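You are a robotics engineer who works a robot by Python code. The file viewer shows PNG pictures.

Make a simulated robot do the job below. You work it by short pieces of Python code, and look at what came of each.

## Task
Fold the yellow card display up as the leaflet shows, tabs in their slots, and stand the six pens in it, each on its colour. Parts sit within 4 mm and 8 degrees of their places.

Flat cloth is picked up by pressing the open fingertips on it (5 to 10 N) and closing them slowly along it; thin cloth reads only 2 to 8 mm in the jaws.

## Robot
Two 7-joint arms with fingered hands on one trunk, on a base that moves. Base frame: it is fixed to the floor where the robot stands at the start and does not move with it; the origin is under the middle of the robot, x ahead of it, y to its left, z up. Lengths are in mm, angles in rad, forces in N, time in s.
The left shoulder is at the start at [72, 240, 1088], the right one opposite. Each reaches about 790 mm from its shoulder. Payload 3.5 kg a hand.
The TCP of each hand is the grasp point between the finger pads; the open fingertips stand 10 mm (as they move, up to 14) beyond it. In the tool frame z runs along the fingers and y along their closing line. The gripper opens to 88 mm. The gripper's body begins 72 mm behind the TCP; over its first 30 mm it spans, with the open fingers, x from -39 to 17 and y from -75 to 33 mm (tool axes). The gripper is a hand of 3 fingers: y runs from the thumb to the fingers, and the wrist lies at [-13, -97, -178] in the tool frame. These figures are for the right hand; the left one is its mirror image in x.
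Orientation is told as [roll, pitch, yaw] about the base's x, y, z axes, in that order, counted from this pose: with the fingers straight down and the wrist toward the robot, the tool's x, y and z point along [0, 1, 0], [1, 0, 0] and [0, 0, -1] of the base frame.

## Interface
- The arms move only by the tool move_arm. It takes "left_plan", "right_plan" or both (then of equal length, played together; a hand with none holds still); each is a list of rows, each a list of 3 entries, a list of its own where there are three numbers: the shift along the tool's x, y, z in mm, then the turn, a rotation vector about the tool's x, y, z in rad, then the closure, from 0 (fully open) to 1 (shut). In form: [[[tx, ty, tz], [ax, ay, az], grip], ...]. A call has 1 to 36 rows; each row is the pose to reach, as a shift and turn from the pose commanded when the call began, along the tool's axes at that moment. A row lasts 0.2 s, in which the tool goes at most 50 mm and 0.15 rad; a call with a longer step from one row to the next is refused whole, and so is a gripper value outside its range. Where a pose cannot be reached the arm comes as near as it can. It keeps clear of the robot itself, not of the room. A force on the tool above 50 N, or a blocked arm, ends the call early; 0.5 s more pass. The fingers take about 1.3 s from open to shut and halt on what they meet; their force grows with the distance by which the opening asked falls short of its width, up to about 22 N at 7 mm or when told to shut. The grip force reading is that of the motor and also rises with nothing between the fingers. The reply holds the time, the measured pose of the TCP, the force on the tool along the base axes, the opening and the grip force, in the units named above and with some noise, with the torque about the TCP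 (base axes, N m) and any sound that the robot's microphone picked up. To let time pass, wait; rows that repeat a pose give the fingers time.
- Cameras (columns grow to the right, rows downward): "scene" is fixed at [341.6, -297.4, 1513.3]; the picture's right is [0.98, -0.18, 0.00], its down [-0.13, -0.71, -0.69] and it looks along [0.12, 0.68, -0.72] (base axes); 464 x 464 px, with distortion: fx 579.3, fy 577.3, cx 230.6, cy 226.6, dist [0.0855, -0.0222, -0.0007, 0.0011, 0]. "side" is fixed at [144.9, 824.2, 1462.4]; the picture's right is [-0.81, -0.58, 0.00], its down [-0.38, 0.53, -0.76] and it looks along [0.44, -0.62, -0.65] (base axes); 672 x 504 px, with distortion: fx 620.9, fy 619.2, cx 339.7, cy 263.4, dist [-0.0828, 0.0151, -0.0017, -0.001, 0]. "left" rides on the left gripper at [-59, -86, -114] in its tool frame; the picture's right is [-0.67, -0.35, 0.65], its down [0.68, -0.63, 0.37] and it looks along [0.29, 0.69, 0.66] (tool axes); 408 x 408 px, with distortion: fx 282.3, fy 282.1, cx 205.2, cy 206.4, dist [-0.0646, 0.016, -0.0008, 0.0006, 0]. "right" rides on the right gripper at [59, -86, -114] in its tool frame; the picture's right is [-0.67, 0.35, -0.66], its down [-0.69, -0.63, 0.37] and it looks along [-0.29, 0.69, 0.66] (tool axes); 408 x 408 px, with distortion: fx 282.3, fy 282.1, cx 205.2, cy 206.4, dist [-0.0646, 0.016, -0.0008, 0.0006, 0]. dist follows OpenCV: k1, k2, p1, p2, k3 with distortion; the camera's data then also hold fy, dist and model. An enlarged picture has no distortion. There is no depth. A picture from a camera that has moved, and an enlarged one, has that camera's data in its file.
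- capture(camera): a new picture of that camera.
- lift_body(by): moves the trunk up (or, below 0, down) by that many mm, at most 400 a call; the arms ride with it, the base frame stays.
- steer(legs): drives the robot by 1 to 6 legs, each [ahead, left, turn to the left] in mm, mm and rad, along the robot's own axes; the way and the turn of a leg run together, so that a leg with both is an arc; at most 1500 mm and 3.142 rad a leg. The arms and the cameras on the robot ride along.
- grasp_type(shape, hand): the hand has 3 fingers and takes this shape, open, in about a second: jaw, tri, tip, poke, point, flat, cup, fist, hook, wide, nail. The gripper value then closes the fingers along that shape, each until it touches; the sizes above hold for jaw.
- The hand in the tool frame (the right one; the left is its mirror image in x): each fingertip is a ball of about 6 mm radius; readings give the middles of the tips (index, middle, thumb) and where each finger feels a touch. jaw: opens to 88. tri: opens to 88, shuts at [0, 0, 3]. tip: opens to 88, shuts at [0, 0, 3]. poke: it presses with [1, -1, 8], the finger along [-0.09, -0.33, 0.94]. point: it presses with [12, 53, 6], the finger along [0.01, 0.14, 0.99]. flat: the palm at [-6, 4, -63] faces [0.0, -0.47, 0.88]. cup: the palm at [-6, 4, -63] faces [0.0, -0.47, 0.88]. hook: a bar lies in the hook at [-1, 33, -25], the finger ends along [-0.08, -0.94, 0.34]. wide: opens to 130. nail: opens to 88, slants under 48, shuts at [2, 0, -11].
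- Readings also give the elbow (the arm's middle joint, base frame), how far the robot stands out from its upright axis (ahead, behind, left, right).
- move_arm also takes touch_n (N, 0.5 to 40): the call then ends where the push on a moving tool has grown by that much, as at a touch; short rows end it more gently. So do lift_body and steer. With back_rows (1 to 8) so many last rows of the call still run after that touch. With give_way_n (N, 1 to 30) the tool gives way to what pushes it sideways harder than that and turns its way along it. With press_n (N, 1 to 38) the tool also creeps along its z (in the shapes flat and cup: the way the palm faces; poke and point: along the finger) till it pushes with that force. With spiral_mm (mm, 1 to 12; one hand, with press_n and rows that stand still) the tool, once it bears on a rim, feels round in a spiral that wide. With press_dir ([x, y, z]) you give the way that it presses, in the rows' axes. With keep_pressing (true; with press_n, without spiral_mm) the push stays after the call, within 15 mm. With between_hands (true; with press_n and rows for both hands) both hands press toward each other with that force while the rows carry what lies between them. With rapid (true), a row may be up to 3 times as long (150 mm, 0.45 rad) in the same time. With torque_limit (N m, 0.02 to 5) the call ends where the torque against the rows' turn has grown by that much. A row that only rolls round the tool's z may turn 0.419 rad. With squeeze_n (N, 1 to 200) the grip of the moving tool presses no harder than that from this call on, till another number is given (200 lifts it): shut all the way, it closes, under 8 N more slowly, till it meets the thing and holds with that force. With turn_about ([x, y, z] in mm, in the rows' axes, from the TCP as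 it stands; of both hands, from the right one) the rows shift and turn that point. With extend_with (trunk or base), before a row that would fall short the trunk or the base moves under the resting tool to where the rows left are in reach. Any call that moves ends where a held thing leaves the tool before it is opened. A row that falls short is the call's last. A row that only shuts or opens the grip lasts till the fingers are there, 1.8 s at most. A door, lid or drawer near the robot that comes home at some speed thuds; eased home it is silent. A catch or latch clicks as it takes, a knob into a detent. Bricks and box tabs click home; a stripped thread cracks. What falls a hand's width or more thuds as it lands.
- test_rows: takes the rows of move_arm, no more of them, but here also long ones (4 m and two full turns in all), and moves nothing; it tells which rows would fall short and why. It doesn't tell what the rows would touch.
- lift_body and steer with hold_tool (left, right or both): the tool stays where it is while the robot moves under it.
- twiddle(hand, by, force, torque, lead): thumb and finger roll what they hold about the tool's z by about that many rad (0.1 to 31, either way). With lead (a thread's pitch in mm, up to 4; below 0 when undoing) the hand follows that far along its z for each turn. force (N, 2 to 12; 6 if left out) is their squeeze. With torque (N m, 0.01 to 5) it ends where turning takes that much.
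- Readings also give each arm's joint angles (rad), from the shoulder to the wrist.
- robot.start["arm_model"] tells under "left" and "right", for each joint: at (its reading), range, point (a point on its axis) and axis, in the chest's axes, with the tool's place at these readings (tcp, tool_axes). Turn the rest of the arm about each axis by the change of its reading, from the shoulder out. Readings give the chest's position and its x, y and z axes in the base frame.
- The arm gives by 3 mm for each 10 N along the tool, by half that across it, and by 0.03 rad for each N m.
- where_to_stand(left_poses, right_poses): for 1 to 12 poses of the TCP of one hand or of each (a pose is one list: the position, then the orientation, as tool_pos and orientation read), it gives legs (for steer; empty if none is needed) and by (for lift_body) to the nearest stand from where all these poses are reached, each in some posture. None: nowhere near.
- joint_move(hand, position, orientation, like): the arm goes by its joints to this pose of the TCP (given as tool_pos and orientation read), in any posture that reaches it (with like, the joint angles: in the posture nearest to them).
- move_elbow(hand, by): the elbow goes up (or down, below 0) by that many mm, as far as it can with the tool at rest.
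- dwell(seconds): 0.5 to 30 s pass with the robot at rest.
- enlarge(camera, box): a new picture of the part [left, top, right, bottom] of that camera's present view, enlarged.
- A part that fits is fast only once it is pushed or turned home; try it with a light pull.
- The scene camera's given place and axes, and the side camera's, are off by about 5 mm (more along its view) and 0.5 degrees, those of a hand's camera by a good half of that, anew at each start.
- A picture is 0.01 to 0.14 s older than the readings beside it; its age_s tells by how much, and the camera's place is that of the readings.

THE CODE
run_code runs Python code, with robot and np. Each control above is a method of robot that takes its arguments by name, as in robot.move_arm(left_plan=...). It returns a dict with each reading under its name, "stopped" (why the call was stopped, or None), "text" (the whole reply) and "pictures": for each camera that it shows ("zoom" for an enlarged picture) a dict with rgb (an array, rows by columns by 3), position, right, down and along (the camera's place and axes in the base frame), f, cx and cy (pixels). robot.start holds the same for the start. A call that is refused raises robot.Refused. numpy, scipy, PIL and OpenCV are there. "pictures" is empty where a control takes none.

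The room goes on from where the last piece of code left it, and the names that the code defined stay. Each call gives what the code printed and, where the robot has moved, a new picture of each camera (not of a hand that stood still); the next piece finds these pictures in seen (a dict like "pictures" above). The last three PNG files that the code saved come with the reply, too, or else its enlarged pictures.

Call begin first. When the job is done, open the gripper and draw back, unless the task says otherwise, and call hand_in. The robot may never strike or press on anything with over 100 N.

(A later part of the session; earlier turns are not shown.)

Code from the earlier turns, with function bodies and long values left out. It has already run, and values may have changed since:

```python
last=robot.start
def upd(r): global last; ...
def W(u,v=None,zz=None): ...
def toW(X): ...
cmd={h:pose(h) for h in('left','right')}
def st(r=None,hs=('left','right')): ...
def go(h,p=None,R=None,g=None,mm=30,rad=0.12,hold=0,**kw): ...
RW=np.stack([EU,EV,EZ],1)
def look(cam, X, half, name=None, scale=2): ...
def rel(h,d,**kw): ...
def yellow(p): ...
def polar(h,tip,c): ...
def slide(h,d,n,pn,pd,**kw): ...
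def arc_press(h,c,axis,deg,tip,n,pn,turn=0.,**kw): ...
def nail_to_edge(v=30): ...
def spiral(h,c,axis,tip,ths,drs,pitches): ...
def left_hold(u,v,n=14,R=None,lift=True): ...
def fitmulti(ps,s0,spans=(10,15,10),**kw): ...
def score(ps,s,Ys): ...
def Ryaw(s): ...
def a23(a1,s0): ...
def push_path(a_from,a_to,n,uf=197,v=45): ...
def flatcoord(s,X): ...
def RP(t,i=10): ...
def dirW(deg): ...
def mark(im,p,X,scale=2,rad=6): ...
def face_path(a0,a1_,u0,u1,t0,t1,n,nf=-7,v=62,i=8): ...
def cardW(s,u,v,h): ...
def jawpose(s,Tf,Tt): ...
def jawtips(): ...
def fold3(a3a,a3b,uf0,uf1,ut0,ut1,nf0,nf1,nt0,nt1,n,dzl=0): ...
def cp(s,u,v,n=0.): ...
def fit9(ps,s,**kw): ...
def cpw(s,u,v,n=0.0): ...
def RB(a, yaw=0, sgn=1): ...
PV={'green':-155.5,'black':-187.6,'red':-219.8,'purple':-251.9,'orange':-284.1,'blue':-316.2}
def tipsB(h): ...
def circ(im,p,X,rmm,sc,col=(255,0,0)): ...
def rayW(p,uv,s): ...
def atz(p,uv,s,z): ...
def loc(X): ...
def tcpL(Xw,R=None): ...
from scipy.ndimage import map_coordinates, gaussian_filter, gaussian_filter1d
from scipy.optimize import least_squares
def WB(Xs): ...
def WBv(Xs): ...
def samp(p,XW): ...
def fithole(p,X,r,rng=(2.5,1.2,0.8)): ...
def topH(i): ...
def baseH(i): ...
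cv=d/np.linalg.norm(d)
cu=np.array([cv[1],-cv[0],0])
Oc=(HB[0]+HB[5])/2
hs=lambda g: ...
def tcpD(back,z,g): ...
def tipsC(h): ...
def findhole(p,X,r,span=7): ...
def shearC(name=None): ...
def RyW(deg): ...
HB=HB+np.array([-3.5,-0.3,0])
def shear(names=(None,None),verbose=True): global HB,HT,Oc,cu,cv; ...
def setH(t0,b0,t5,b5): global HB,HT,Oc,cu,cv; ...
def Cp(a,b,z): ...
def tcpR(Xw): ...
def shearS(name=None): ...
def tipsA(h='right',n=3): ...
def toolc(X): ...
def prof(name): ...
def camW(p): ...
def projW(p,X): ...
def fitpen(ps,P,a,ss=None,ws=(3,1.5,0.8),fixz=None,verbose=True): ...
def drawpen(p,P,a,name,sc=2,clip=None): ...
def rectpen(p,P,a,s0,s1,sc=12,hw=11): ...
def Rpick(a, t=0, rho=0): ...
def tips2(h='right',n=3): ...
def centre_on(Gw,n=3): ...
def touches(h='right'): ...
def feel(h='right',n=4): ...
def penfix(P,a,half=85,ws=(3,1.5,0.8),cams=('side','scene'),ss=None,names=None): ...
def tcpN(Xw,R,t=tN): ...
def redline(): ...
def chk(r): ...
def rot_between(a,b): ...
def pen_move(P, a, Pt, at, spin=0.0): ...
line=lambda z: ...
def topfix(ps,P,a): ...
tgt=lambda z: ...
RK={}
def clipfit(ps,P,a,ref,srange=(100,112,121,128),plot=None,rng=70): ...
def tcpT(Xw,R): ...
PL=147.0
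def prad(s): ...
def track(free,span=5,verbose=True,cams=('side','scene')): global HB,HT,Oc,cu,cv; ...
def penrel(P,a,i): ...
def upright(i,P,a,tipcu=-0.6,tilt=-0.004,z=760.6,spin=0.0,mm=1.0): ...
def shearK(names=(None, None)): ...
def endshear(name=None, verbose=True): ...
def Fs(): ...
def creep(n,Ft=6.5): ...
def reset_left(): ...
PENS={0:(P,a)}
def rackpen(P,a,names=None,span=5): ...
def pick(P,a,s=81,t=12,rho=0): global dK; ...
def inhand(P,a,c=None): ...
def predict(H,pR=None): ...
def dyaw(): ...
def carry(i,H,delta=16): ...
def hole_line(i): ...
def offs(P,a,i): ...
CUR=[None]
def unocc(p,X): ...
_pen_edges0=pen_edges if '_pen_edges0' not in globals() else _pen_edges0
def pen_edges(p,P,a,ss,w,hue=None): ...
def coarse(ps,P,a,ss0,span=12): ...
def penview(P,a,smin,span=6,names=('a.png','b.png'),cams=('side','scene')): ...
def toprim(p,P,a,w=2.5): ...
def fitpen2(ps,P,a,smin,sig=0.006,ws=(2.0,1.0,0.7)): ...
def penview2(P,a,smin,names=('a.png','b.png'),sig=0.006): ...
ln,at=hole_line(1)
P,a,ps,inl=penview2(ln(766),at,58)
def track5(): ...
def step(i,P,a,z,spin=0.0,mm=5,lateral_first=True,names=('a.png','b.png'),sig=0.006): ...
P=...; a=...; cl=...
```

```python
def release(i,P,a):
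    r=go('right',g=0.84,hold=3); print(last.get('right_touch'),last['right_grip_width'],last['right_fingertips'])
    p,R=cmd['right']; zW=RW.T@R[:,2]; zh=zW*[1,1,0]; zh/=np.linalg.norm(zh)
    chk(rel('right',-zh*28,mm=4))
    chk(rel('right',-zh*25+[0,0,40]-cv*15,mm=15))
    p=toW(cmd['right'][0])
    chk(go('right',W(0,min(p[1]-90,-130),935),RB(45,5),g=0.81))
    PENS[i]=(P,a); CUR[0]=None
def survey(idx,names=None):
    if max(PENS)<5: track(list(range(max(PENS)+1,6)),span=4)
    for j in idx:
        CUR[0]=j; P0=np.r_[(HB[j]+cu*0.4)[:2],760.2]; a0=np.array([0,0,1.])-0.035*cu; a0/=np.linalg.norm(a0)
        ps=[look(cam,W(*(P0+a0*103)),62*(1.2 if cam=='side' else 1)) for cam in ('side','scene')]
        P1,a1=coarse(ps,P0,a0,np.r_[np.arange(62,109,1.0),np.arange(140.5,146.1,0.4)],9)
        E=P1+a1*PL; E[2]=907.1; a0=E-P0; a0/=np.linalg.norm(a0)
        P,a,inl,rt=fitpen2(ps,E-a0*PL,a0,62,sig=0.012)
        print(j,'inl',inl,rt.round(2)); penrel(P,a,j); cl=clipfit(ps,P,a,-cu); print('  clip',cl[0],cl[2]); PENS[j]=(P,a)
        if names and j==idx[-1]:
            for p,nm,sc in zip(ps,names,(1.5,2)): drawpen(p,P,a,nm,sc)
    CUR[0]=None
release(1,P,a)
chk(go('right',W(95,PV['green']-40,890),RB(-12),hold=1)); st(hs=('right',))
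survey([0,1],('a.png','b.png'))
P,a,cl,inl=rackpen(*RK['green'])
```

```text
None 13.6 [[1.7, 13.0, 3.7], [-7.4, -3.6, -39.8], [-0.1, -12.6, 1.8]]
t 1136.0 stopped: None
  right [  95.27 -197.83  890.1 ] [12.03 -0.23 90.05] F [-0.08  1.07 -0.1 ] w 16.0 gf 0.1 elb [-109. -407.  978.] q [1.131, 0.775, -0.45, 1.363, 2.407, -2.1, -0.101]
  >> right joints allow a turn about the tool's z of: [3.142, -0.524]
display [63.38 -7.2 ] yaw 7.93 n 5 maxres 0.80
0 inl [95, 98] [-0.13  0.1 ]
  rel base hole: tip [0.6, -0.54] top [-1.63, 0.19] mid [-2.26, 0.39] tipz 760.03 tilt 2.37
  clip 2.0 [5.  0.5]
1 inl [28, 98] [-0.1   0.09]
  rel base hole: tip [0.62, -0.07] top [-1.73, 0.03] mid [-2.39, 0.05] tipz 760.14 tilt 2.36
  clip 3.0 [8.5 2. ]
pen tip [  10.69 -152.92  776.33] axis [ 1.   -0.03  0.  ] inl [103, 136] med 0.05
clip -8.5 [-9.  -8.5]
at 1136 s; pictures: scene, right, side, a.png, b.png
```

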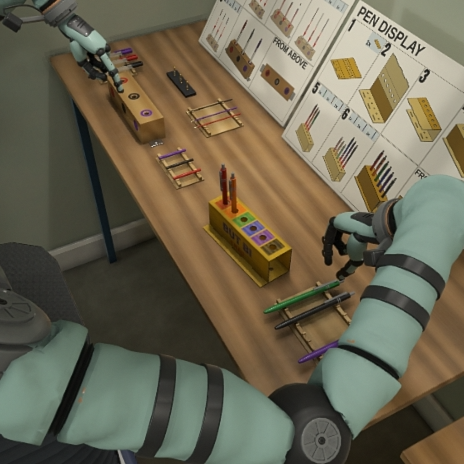

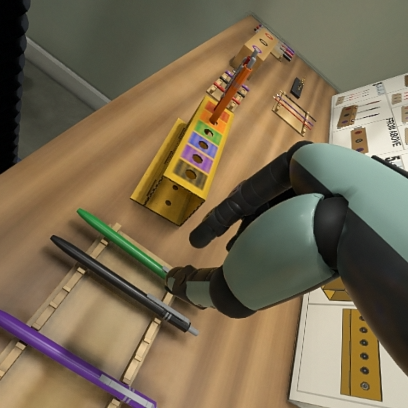

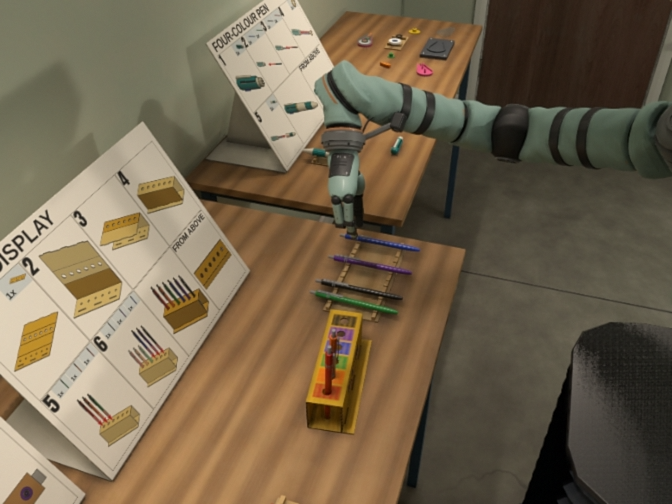

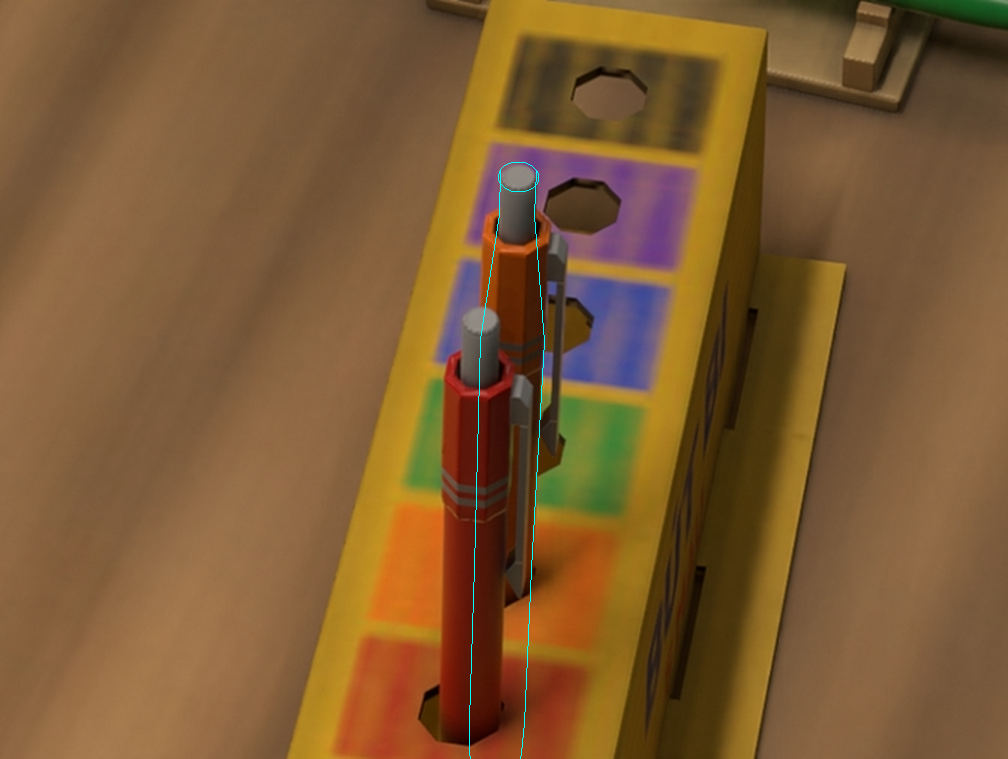

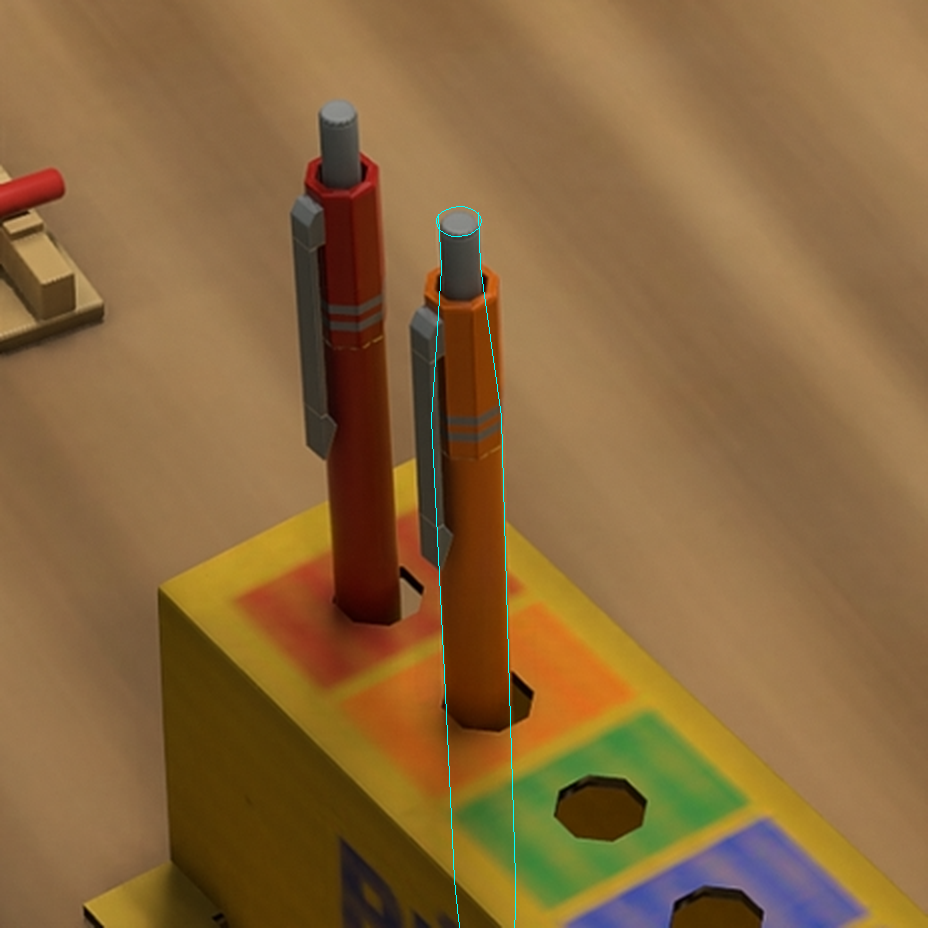

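```python
import inspect
print(P,a,CUR,PENS)
st(hs=('right',))
```

```text
[  10.69 -152.92  776.33] [ 1.   -0.03  0.  ] [None] {0: (array([ 55.02,  57.47, 760.03]), array([-0.04,  0.01,  1.  ])), 1: (array([ 58.6 ,  31.89, 760.14]), array([-0.04, -0.  ,  1.  ]))}
t 1136.0 stopped: None
  right [  95.27 -197.83  890.1 ] [12.03 -0.23 90.05] F [-0.08  1.07 -0.1 ] w 16.0 gf 0.1 elb [-109. -407.  978.] q [1.131, 0.775, -0.45, 1.363, 2.407, -2.1, -0.101]
  >> right joints allow a turn about the tool's z of: [3.142, -0.524]
at 1136 s; pictures: none, as the robot has not moved
```

```python
f=pick(P,a,s=80)
print(f)
P,a,cl,inl=rackpen(P+[0,0,4],a,('a.png','b.png')); print(P,a,inl)
H=inhand(P,a,cl[1]); print(H)
```

```text
err [-0.2 -1.2  0.5] None
err [ 0.7 -0.3  0.2]
t 1146.8 touch [[1.0, 4.8, 4.0], [0.1, -4.9, 2.9]] tips [[1.0, 8.1, 4.1], [0.0, -9.3, 3.7]] dz [-0.1 -0.8] w 3.2 gf 4.9
(array([[ 0.95,  4.85,  4.  ],
       [ 0.07, -4.9 ,  2.9 ]]), array([[ 1. ,  8.1,  4.1],
       [ 0. , -9.3,  3.7]]))
pen tip [  10.62 -155.32  780.08] axis [ 1.  0. -0.] inl [123, 113] med 0.05
clip -9.5 [-9.  62.5]
[  10.62 -155.32  780.08] [ 1.  0. -0.] [123, 113]
(array([78.95, -5.54, 21.86]), array([-0.98,  0.03, -0.2 ]), array([ 0.21,  0.17, -0.96]))
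at 1147 s; pictures: scene, right, side, a.png, b.png
```

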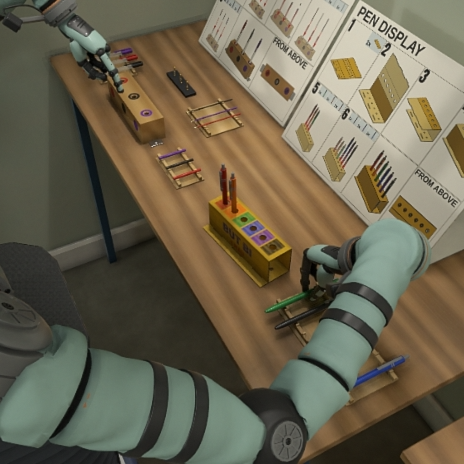

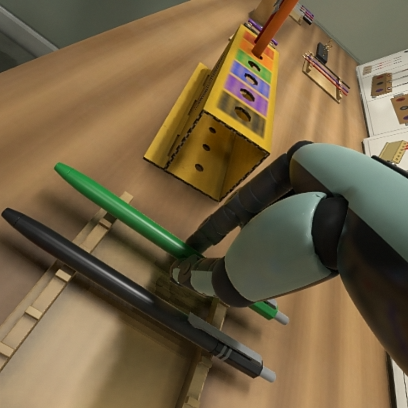

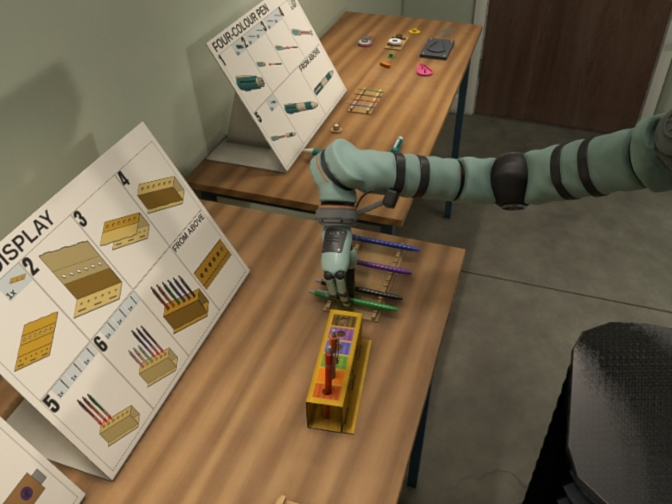

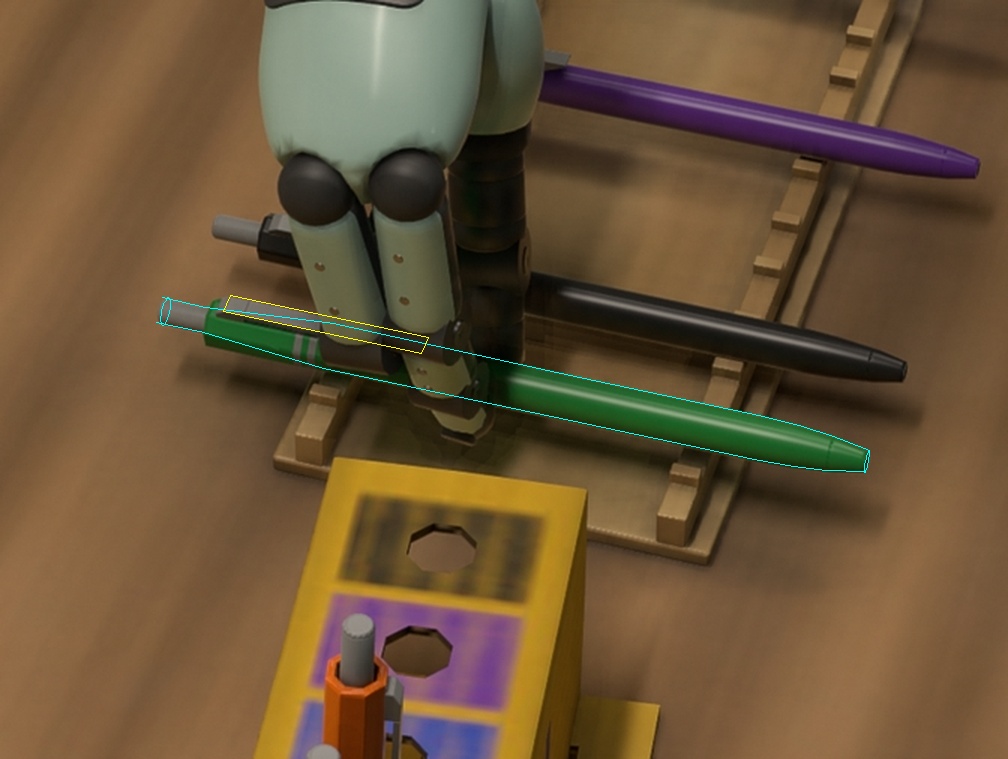

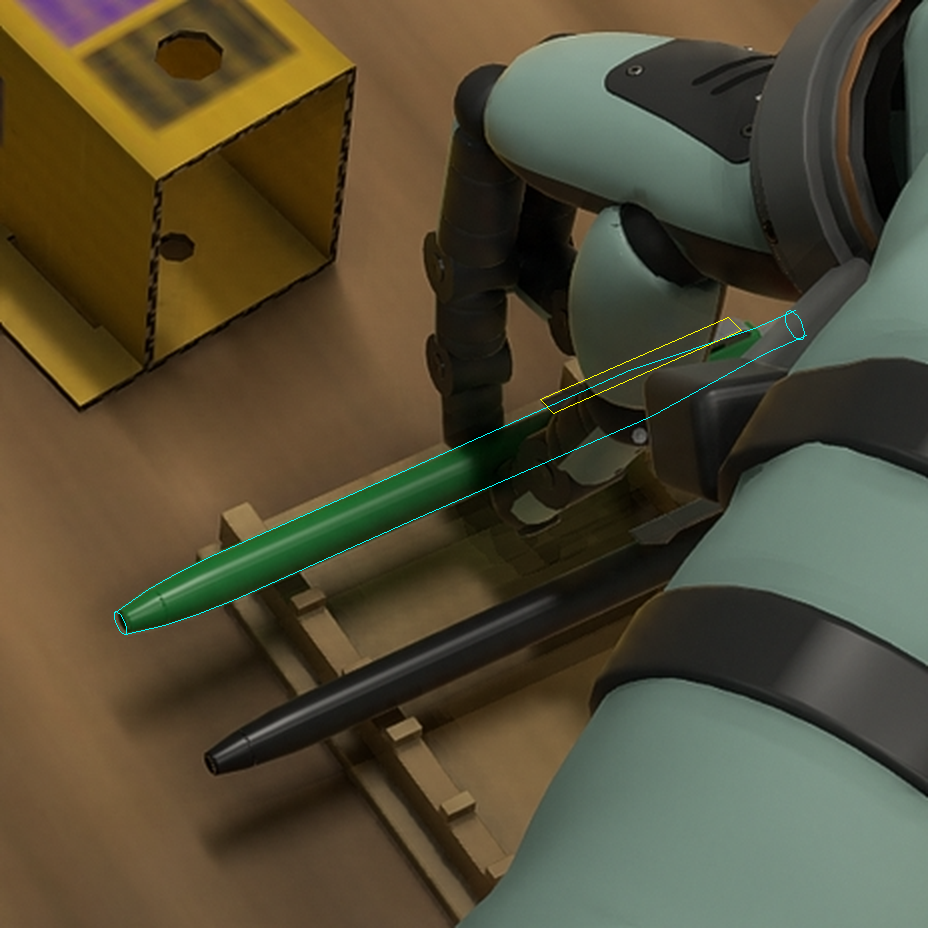

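```python
f=feel(n=6); f=feel(n=6)
```

```text
t 1149.4 touch [[0.6, 5.0, 4.0], [0.1, -5.2, 2.9]] tips [[1.0, 8.1, 4.1], [0.0, -9.3, 3.7]] dz [-0.1  -0.78] w 3.2 gf 4.6
t 1151.9 touch [[0.9, 4.4, 3.5], [0.7, -5.2, 2.8]] tips [[1.0, 8.1, 4.1], [0.6, -9.8, 2.8]] dz [-0.62 -0.07] w 3.9 gf 5.3
at 1152 s; pictures: scene, side
```

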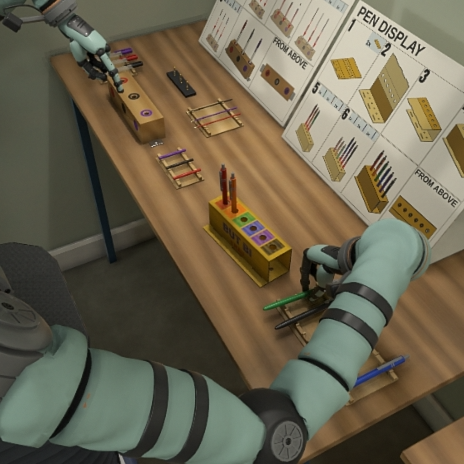

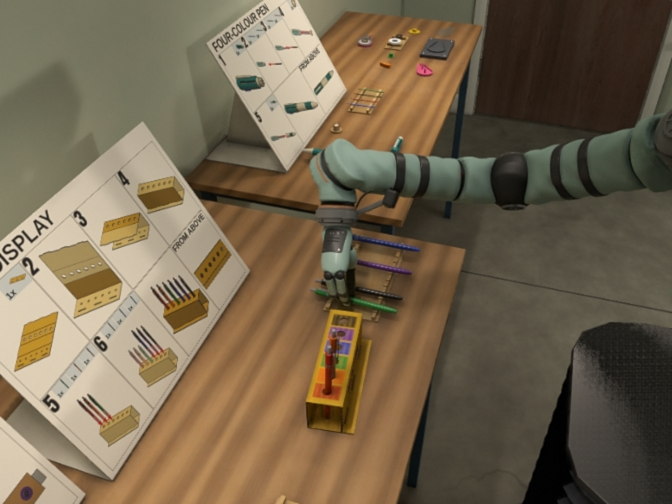

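```python
P,a,cl,inl=rackpen(P,a,('a.png','b.png'),span=8); print(P,a,inl)
f=feel(n=4)
```

```text
pen tip [  10.59 -149.87  781.11] axis [ 1.   -0.07 -0.01] inl [123, 105] med 0.05
clip 50.5 [-8.5 51. ]
[  10.59 -149.87  781.11] [ 1.   -0.07 -0.01] [123, 105]
t 1153.5 touch [[1.2, 3.7, 3.1], [0.2, -5.2, 2.9]] tips [[1.0, 8.1, 4.1], [0.0, -10.2, 3.3]] dz [-1.02 -0.38] w 3.4 gf 4.6
at 1153 s; pictures: scene, side, a.png, b.png
```

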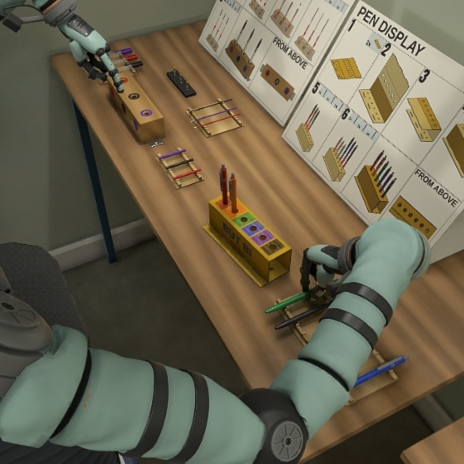

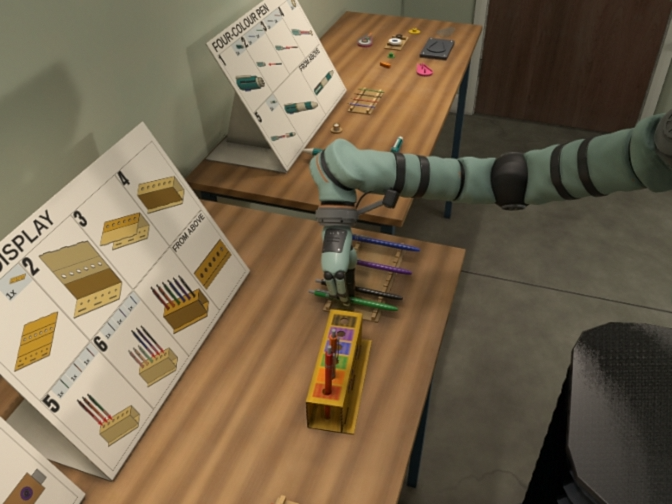

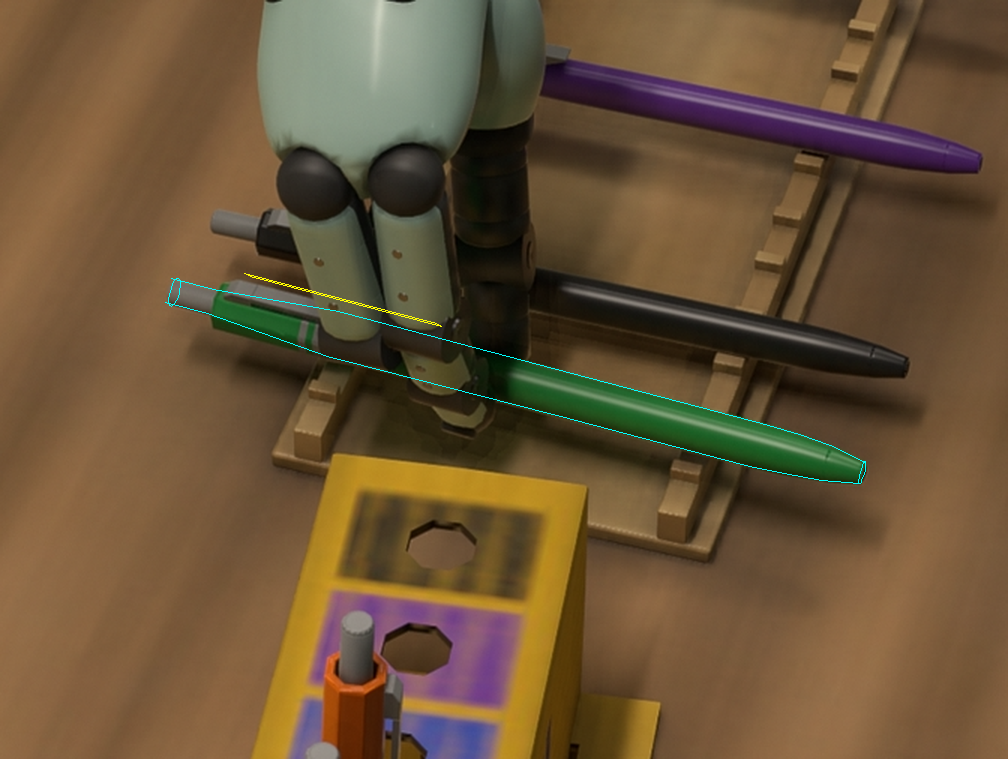

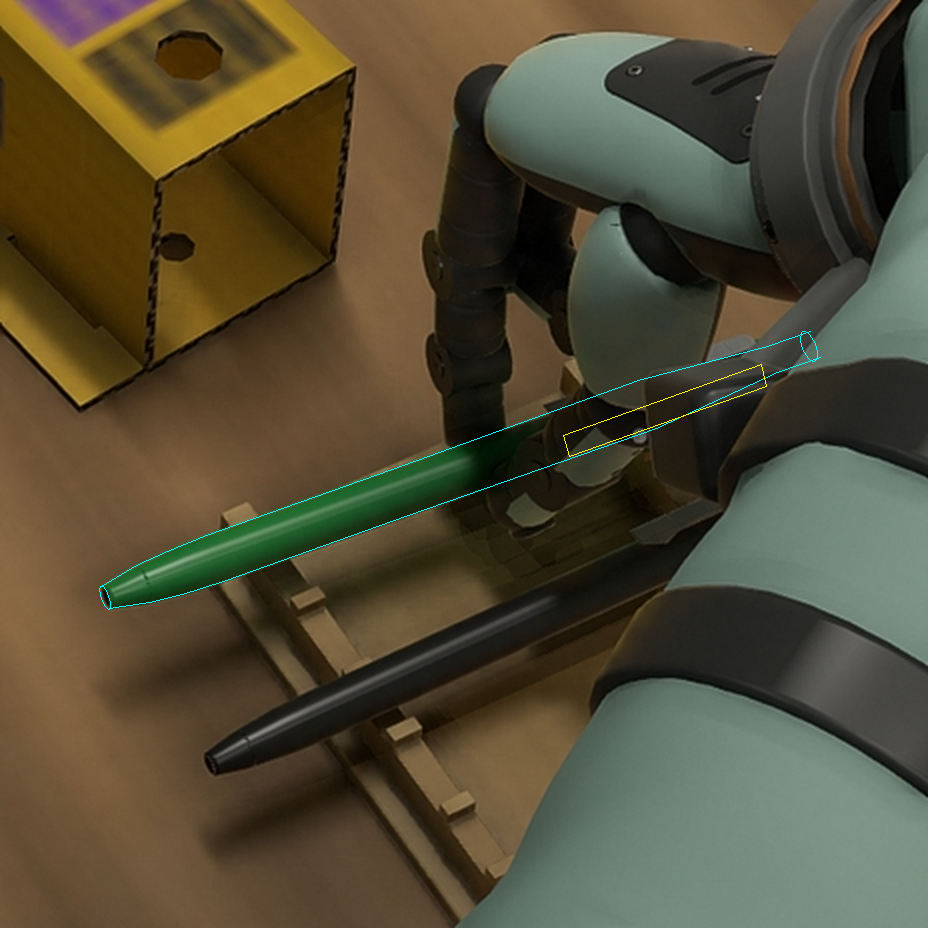

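```python
for k in range(6):
    upd(robot.dwell(seconds=0.5))
    print(last['time'],last['right_touch'],last['right_fingertips'],last['right_grip_width'],last['right_grasp_force'])
    P,a,cl,inl=rackpen(P,a,None,span=8)
```

```text
1154.0 [[0.8, 3.8, 2.6], None, [-0.5, -4.3, 3.0]] [[1.0, 8.1, 4.1], [-7.7, -1.7, -48.0], [-0.3, -10.3, 3.6]] 3.4 5.0
pen tip [  10.15 -156.17  780.1 ] axis [ 1.    0.01 -0.  ] inl [125, 108] med 0.06
clip 62.0 [-6. 62.]
1154.5 [[0.7, 4.4, 3.0], None, [0.0, -4.3, 2.8]] [[1.0, 8.1, 4.1], [-7.7, -1.7, -48.0], [-0.3, -10.3, 3.6]] 3.4 5.1
pen tip [  10.14 -156.14  780.14] axis [ 1.    0.01 -0.  ] inl [126, 108] med 0.05
clip 58.5 [-5.5 58.5]
1155.0 [[1.2, 5.8, 3.2], None, [1.3, -4.3, 3.5]] [[1.2, 9.1, 4.1], [-7.7, -1.7, -48.0], [0.8, -9.5, 1.6]] 4.2 5.3
pen tip [  10.1  -150.27  780.84] axis [ 1.   -0.06 -0.01] inl [126, 99] med 0.05
clip 22.0 [-12.  22.]
1155.5 [[0.5, 5.7, 3.6], None, [1.4, -5.1, 2.7]] [[1.2, 9.1, 4.1], [-7.7, -1.7, -48.0], [0.8, -9.5, 1.6]] 4.2 5.0
pen tip [  10.11 -150.14  780.82] axis [ 1.   -0.06 -0.01] inl [124, 100] med 0.05
clip 54.5 [-12.5  54. ]
1156.0 [[0.2, 5.4, 2.7], None, [0.3, -4.8, 3.8]] [[1.2, 9.1, 4.1], [-7.7, -1.7, -48.0], [0.8, -9.5, 1.6]] 4.2 5.4
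pen tip [  10.1  -150.15  780.82] axis [ 1.   -0.06 -0.01] inl [126, 99] med 0.05
clip -12.5 [-12.   22.5]
1156.5 [[1.0, 4.4, 2.5], None, [0.7, -5.3, 3.4]] [[1.2, 9.1, 4.1], [-7.7, -1.7, -48.0], [0.8, -9.5, 1.6]] 4.2 5.3
pen tip [  10.09 -150.13  780.83] axis [ 1.   -0.06 -0.01] inl [125, 100] med 0.05
clip 21.5 [-12.   21.5]
at 1157 s; pictures: scene, side, 1711_zoom.png, 1714_zoom.png, 1716_zoom.png
```

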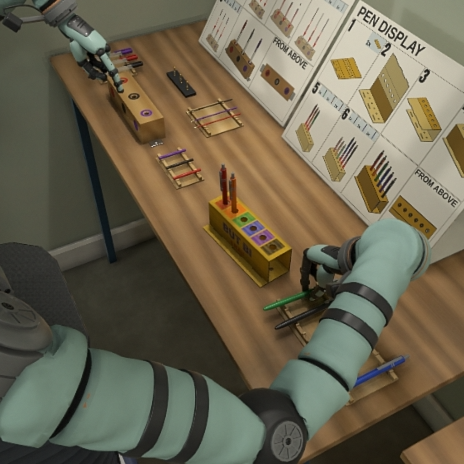

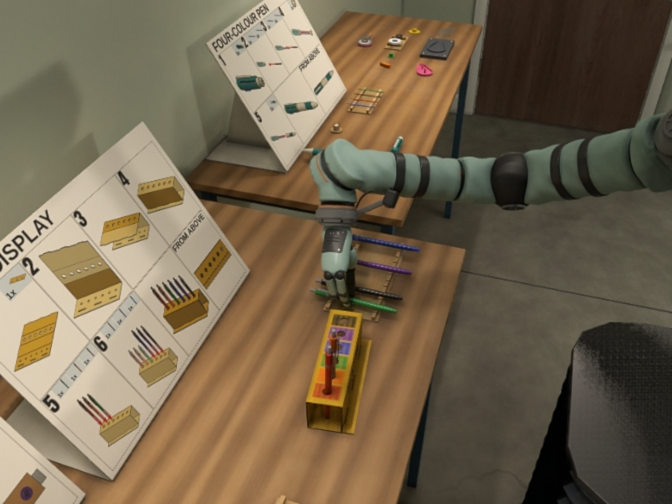

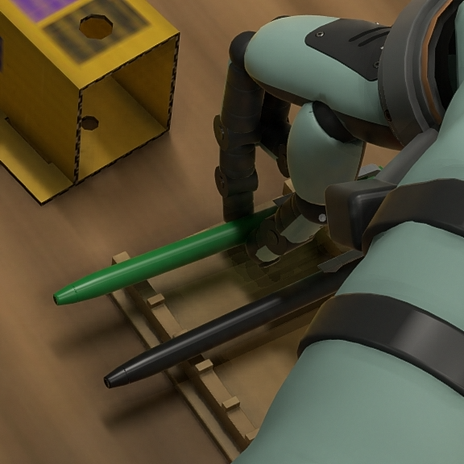

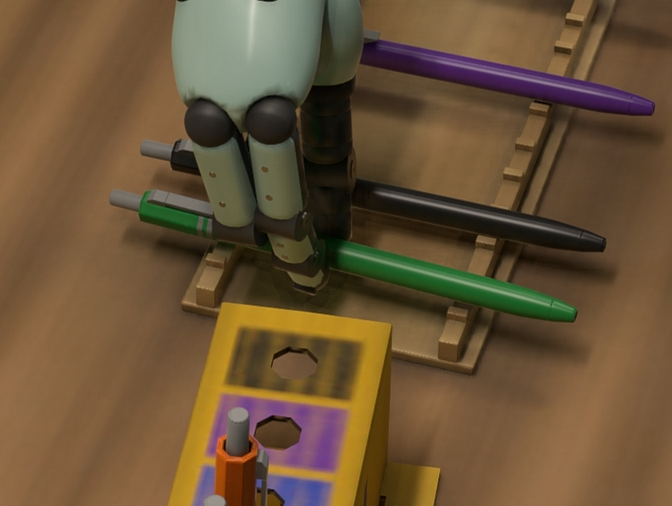

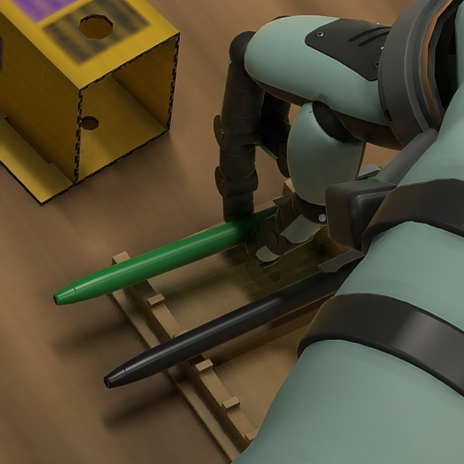

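```python
for k in range(6):
    upd(robot.dwell(seconds=1.0))
    print(last['time'],last['right_touch'],last['right_fingertips'],last['right_grip_width'],last['right_grasp_force'])
P,a,cl,inl=rackpen(P,a,None,span=8)
```

```text
1157.5 [[0.7, 4.1, 4.1], None, [1.4, -5.1, 3.0]] [[2.0, 8.2, 4.1], [-7.7, -1.7, -48.0], [0.6, -10.2, 1.8]] 4.2 5.1
1158.5 [[1.0, 3.9, 2.9], None, [1.1, -5.5, 2.4]] [[2.0, 8.2, 4.1], [-7.7, -1.7, -48.0], [0.6, -10.2, 1.8]] 4.2 5.3
1159.5 [[2.2, 3.7, 2.9], None, [2.5, -5.4, 3.1]] [[2.0, 8.2, 4.1], [-7.7, -1.7, -48.0], [1.8, -10.9, 3.0]] 4.2 4.6
1160.5 [[1.5, 3.6, 3.3], None, [2.2, -4.9, 3.0]] [[2.0, 8.2, 4.1], [-7.7, -1.7, -48.0], [1.8, -10.9, 3.0]] 4.2 5.2
1161.5 [[2.5, 3.9, 2.6], None, [1.8, -5.2, 3.4]] [[2.0, 8.2, 4.1], [-7.7, -1.7, -48.0], [1.8, -10.9, 3.0]] 4.2 5.0
1162.5 [[1.1, 4.5, 2.4], None, [2.7, -5.4, 3.2]] [[2.0, 8.2, 4.1], [-7.7, -1.7, -48.0], [1.8, -10.9, 3.0]] 4.2 5.3
pen tip [   9.94 -152.64  782.37] axis [ 1.   -0.04 -0.03] inl [124, 99] med 0.05
clip 52.0 [-11.  52.]
at 1163 s; pictures: scene, side, 1725_zoom.png, 1727_zoom.png
```

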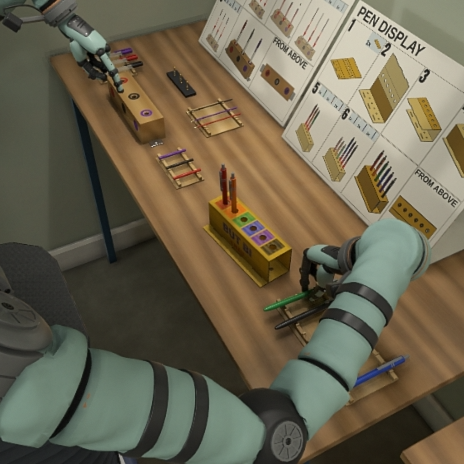

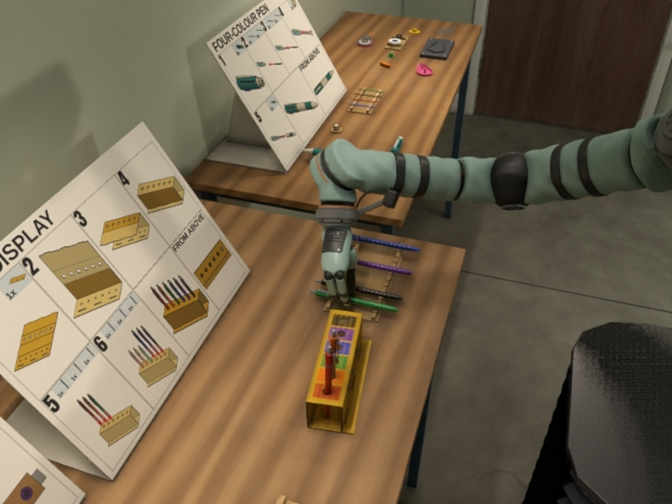

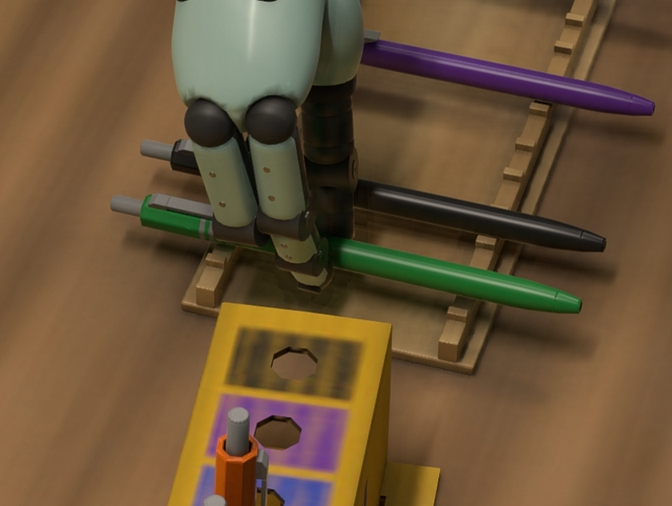

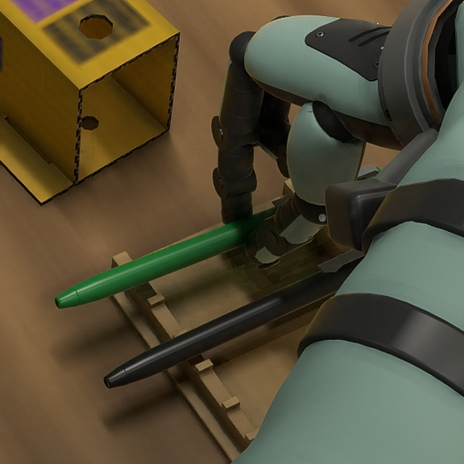

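```python
H=inhand(P,a,None); print(H)
CUR[0]=2
P,a,cl,inl=carry(2,H,delta=16)
print(inl,last['right_fingertips'])
```

```text
(array([80.18, -2.88, 19.78]), array([-0.98, -0.  , -0.18]), None)
[[2.6, 3.8, 3.2], None, [0.2, -4.9, 3.2]] 4.2 [0.527, 0.206, -0.365, 2.129, 1.11, -1.098, -1.461]
display [63.4  -7.19] yaw 7.91 n 3 maxres 0.21
tip [ 56.91   3.46 835.23] axis [2.1 3.6] inl [80, 134] ds [1.1 0.3]
  rel base hole: tip [-6.9, -4.16] top [-5.41, -2.28] mid [-5.0, -1.75] tipz 835.23 tilt 2.41
clip 11.0 [15.5  4. ]
[80, 134] [[2.0, 8.2, 4.1], [-7.7, -1.7, -48.0], [1.0, -9.3, 2.9]]
at 1171 s; pictures: scene, right, side, a.png, b.png
```

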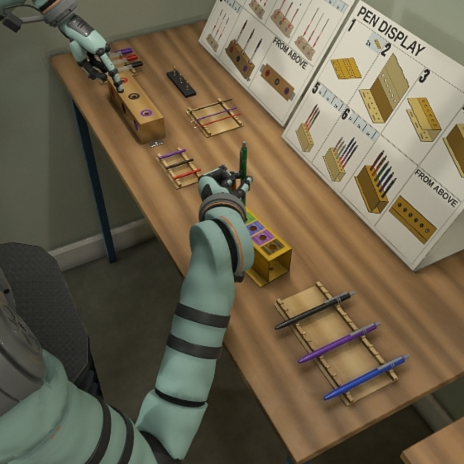

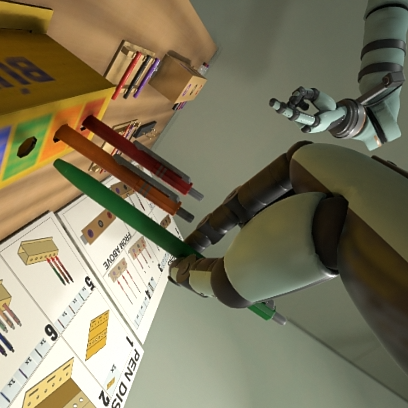

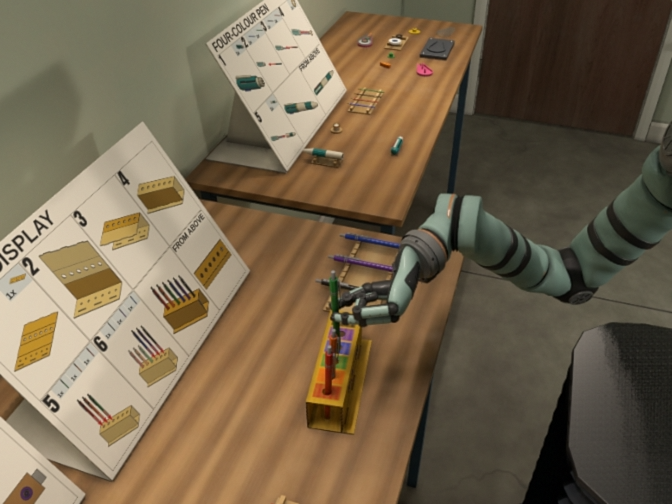

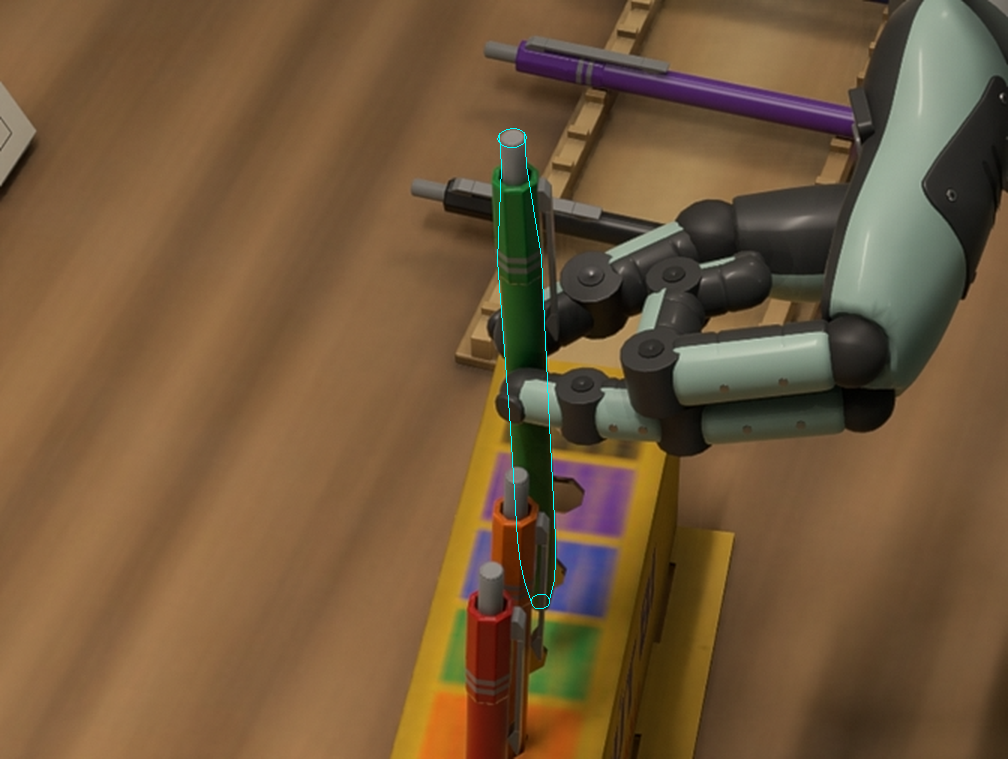

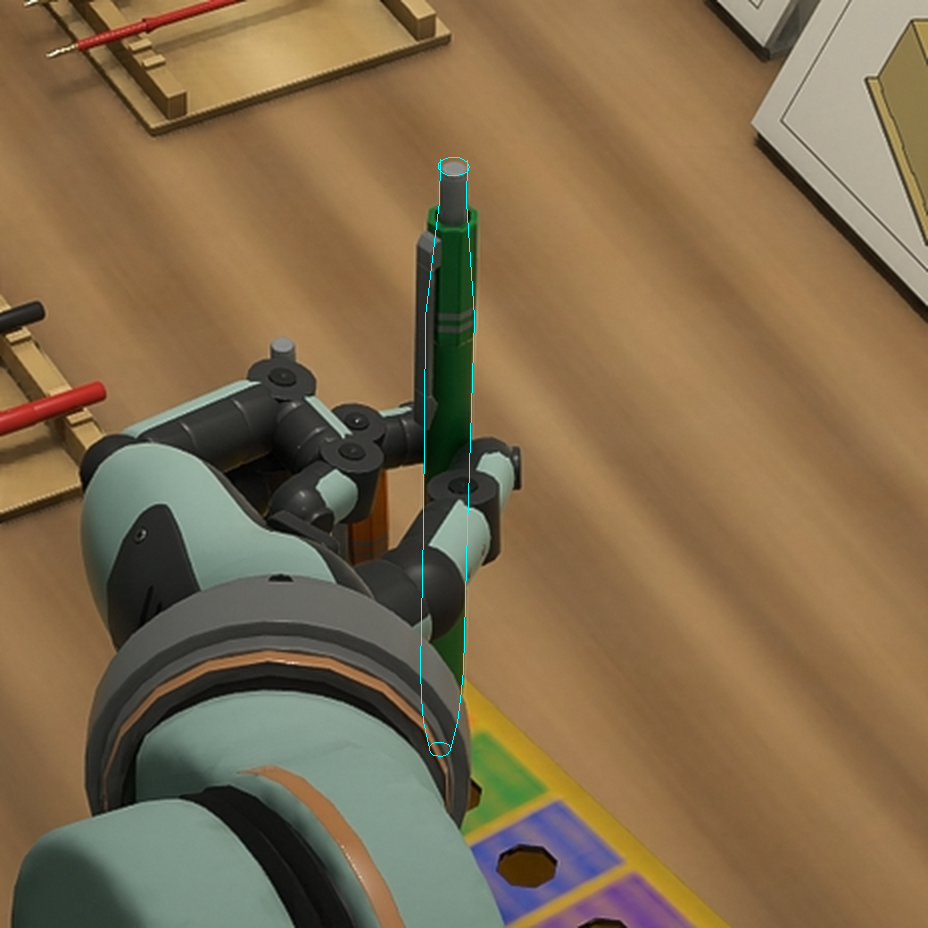

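```python
print([j['range'] for j in robot.start['arm_model']['right']['joints']] if 'joints' in robot.start['arm_model']['right'] else robot.start['arm_model']['right'])
P,a,cl,inl=step(2,P,a,825)
print(offs(P,a,2),last['right_fingertips'],last['right_joint angles'])
```

```text
{'at': [2.24903, 0.8765, -1.335, 2.18149, -2.25427, 1.91358, -1.9511], 'range': [[-1.15192, 2.96706], [-0.40143, 2.56563], [-2.56563, 2.56563], [0.03491, 2.51327], [-2.86234, 2.86234], [-2.86234, 2.86234], [-3.00197, 3.00197]], 'point': [[36.7, -174.5, 0.5], [52.1, -232.3, 31.4], [110.9, -265.4, 91.5], [255.8, -315.6, 239.0], [261.3, -219.9, 242.9], [231.0, -30.9, 209.0], [272.5, -30.8, 173.0]], 'axis': [[-0.0006, -0.9557, 0.2943], [0.6296, -0.229, -0.7424], [0.6511, -0.3659, 0.665], [-0.7112, 0.0119, 0.7029], [-0.1561, 0.9722, -0.1744], [-0.1494, 0.3228, -0.9346], [0.7554, 0.0018, -0.6553]], 'slides': [False, False, False, False, False, False, False], 'tcp': [362.9, -17.9, 55.4], 'tool_axes': [[-0.001, 1.0, 0.0016], [0.9779, 0.0006, 0.2089], [0.2089, 0.0018, -0.9779]]}
tip [ 62.     5.06 825.24] axis [-1.8  0.1] inl [69, 143] ds [ 0.55 -0.05]
  rel base hole: tip [1.48, -1.14] top [0.46, -0.94] mid [0.18, -0.88] tipz 825.24 tilt 1.04
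  clip 10.5 [10.5  4.5] touch [[1.7, 3.3, 3.3], None, [1.4, -5.0, 3.5]] F [-0.8, -0.1, 0.5] disp [63.36 -7.1 ] 7.91
(np.float64(1.3401469988957857), np.float64(1.8525378715897238)) [[2.0, 8.2, 4.1], [-7.7, -1.7, -48.0], [1.0, -9.3, 2.9]] [0.504, 0.26, -0.403, 2.101, 1.117, -0.939, -1.564]
at 1173 s; pictures: scene, right, side, a.png, b.png
```

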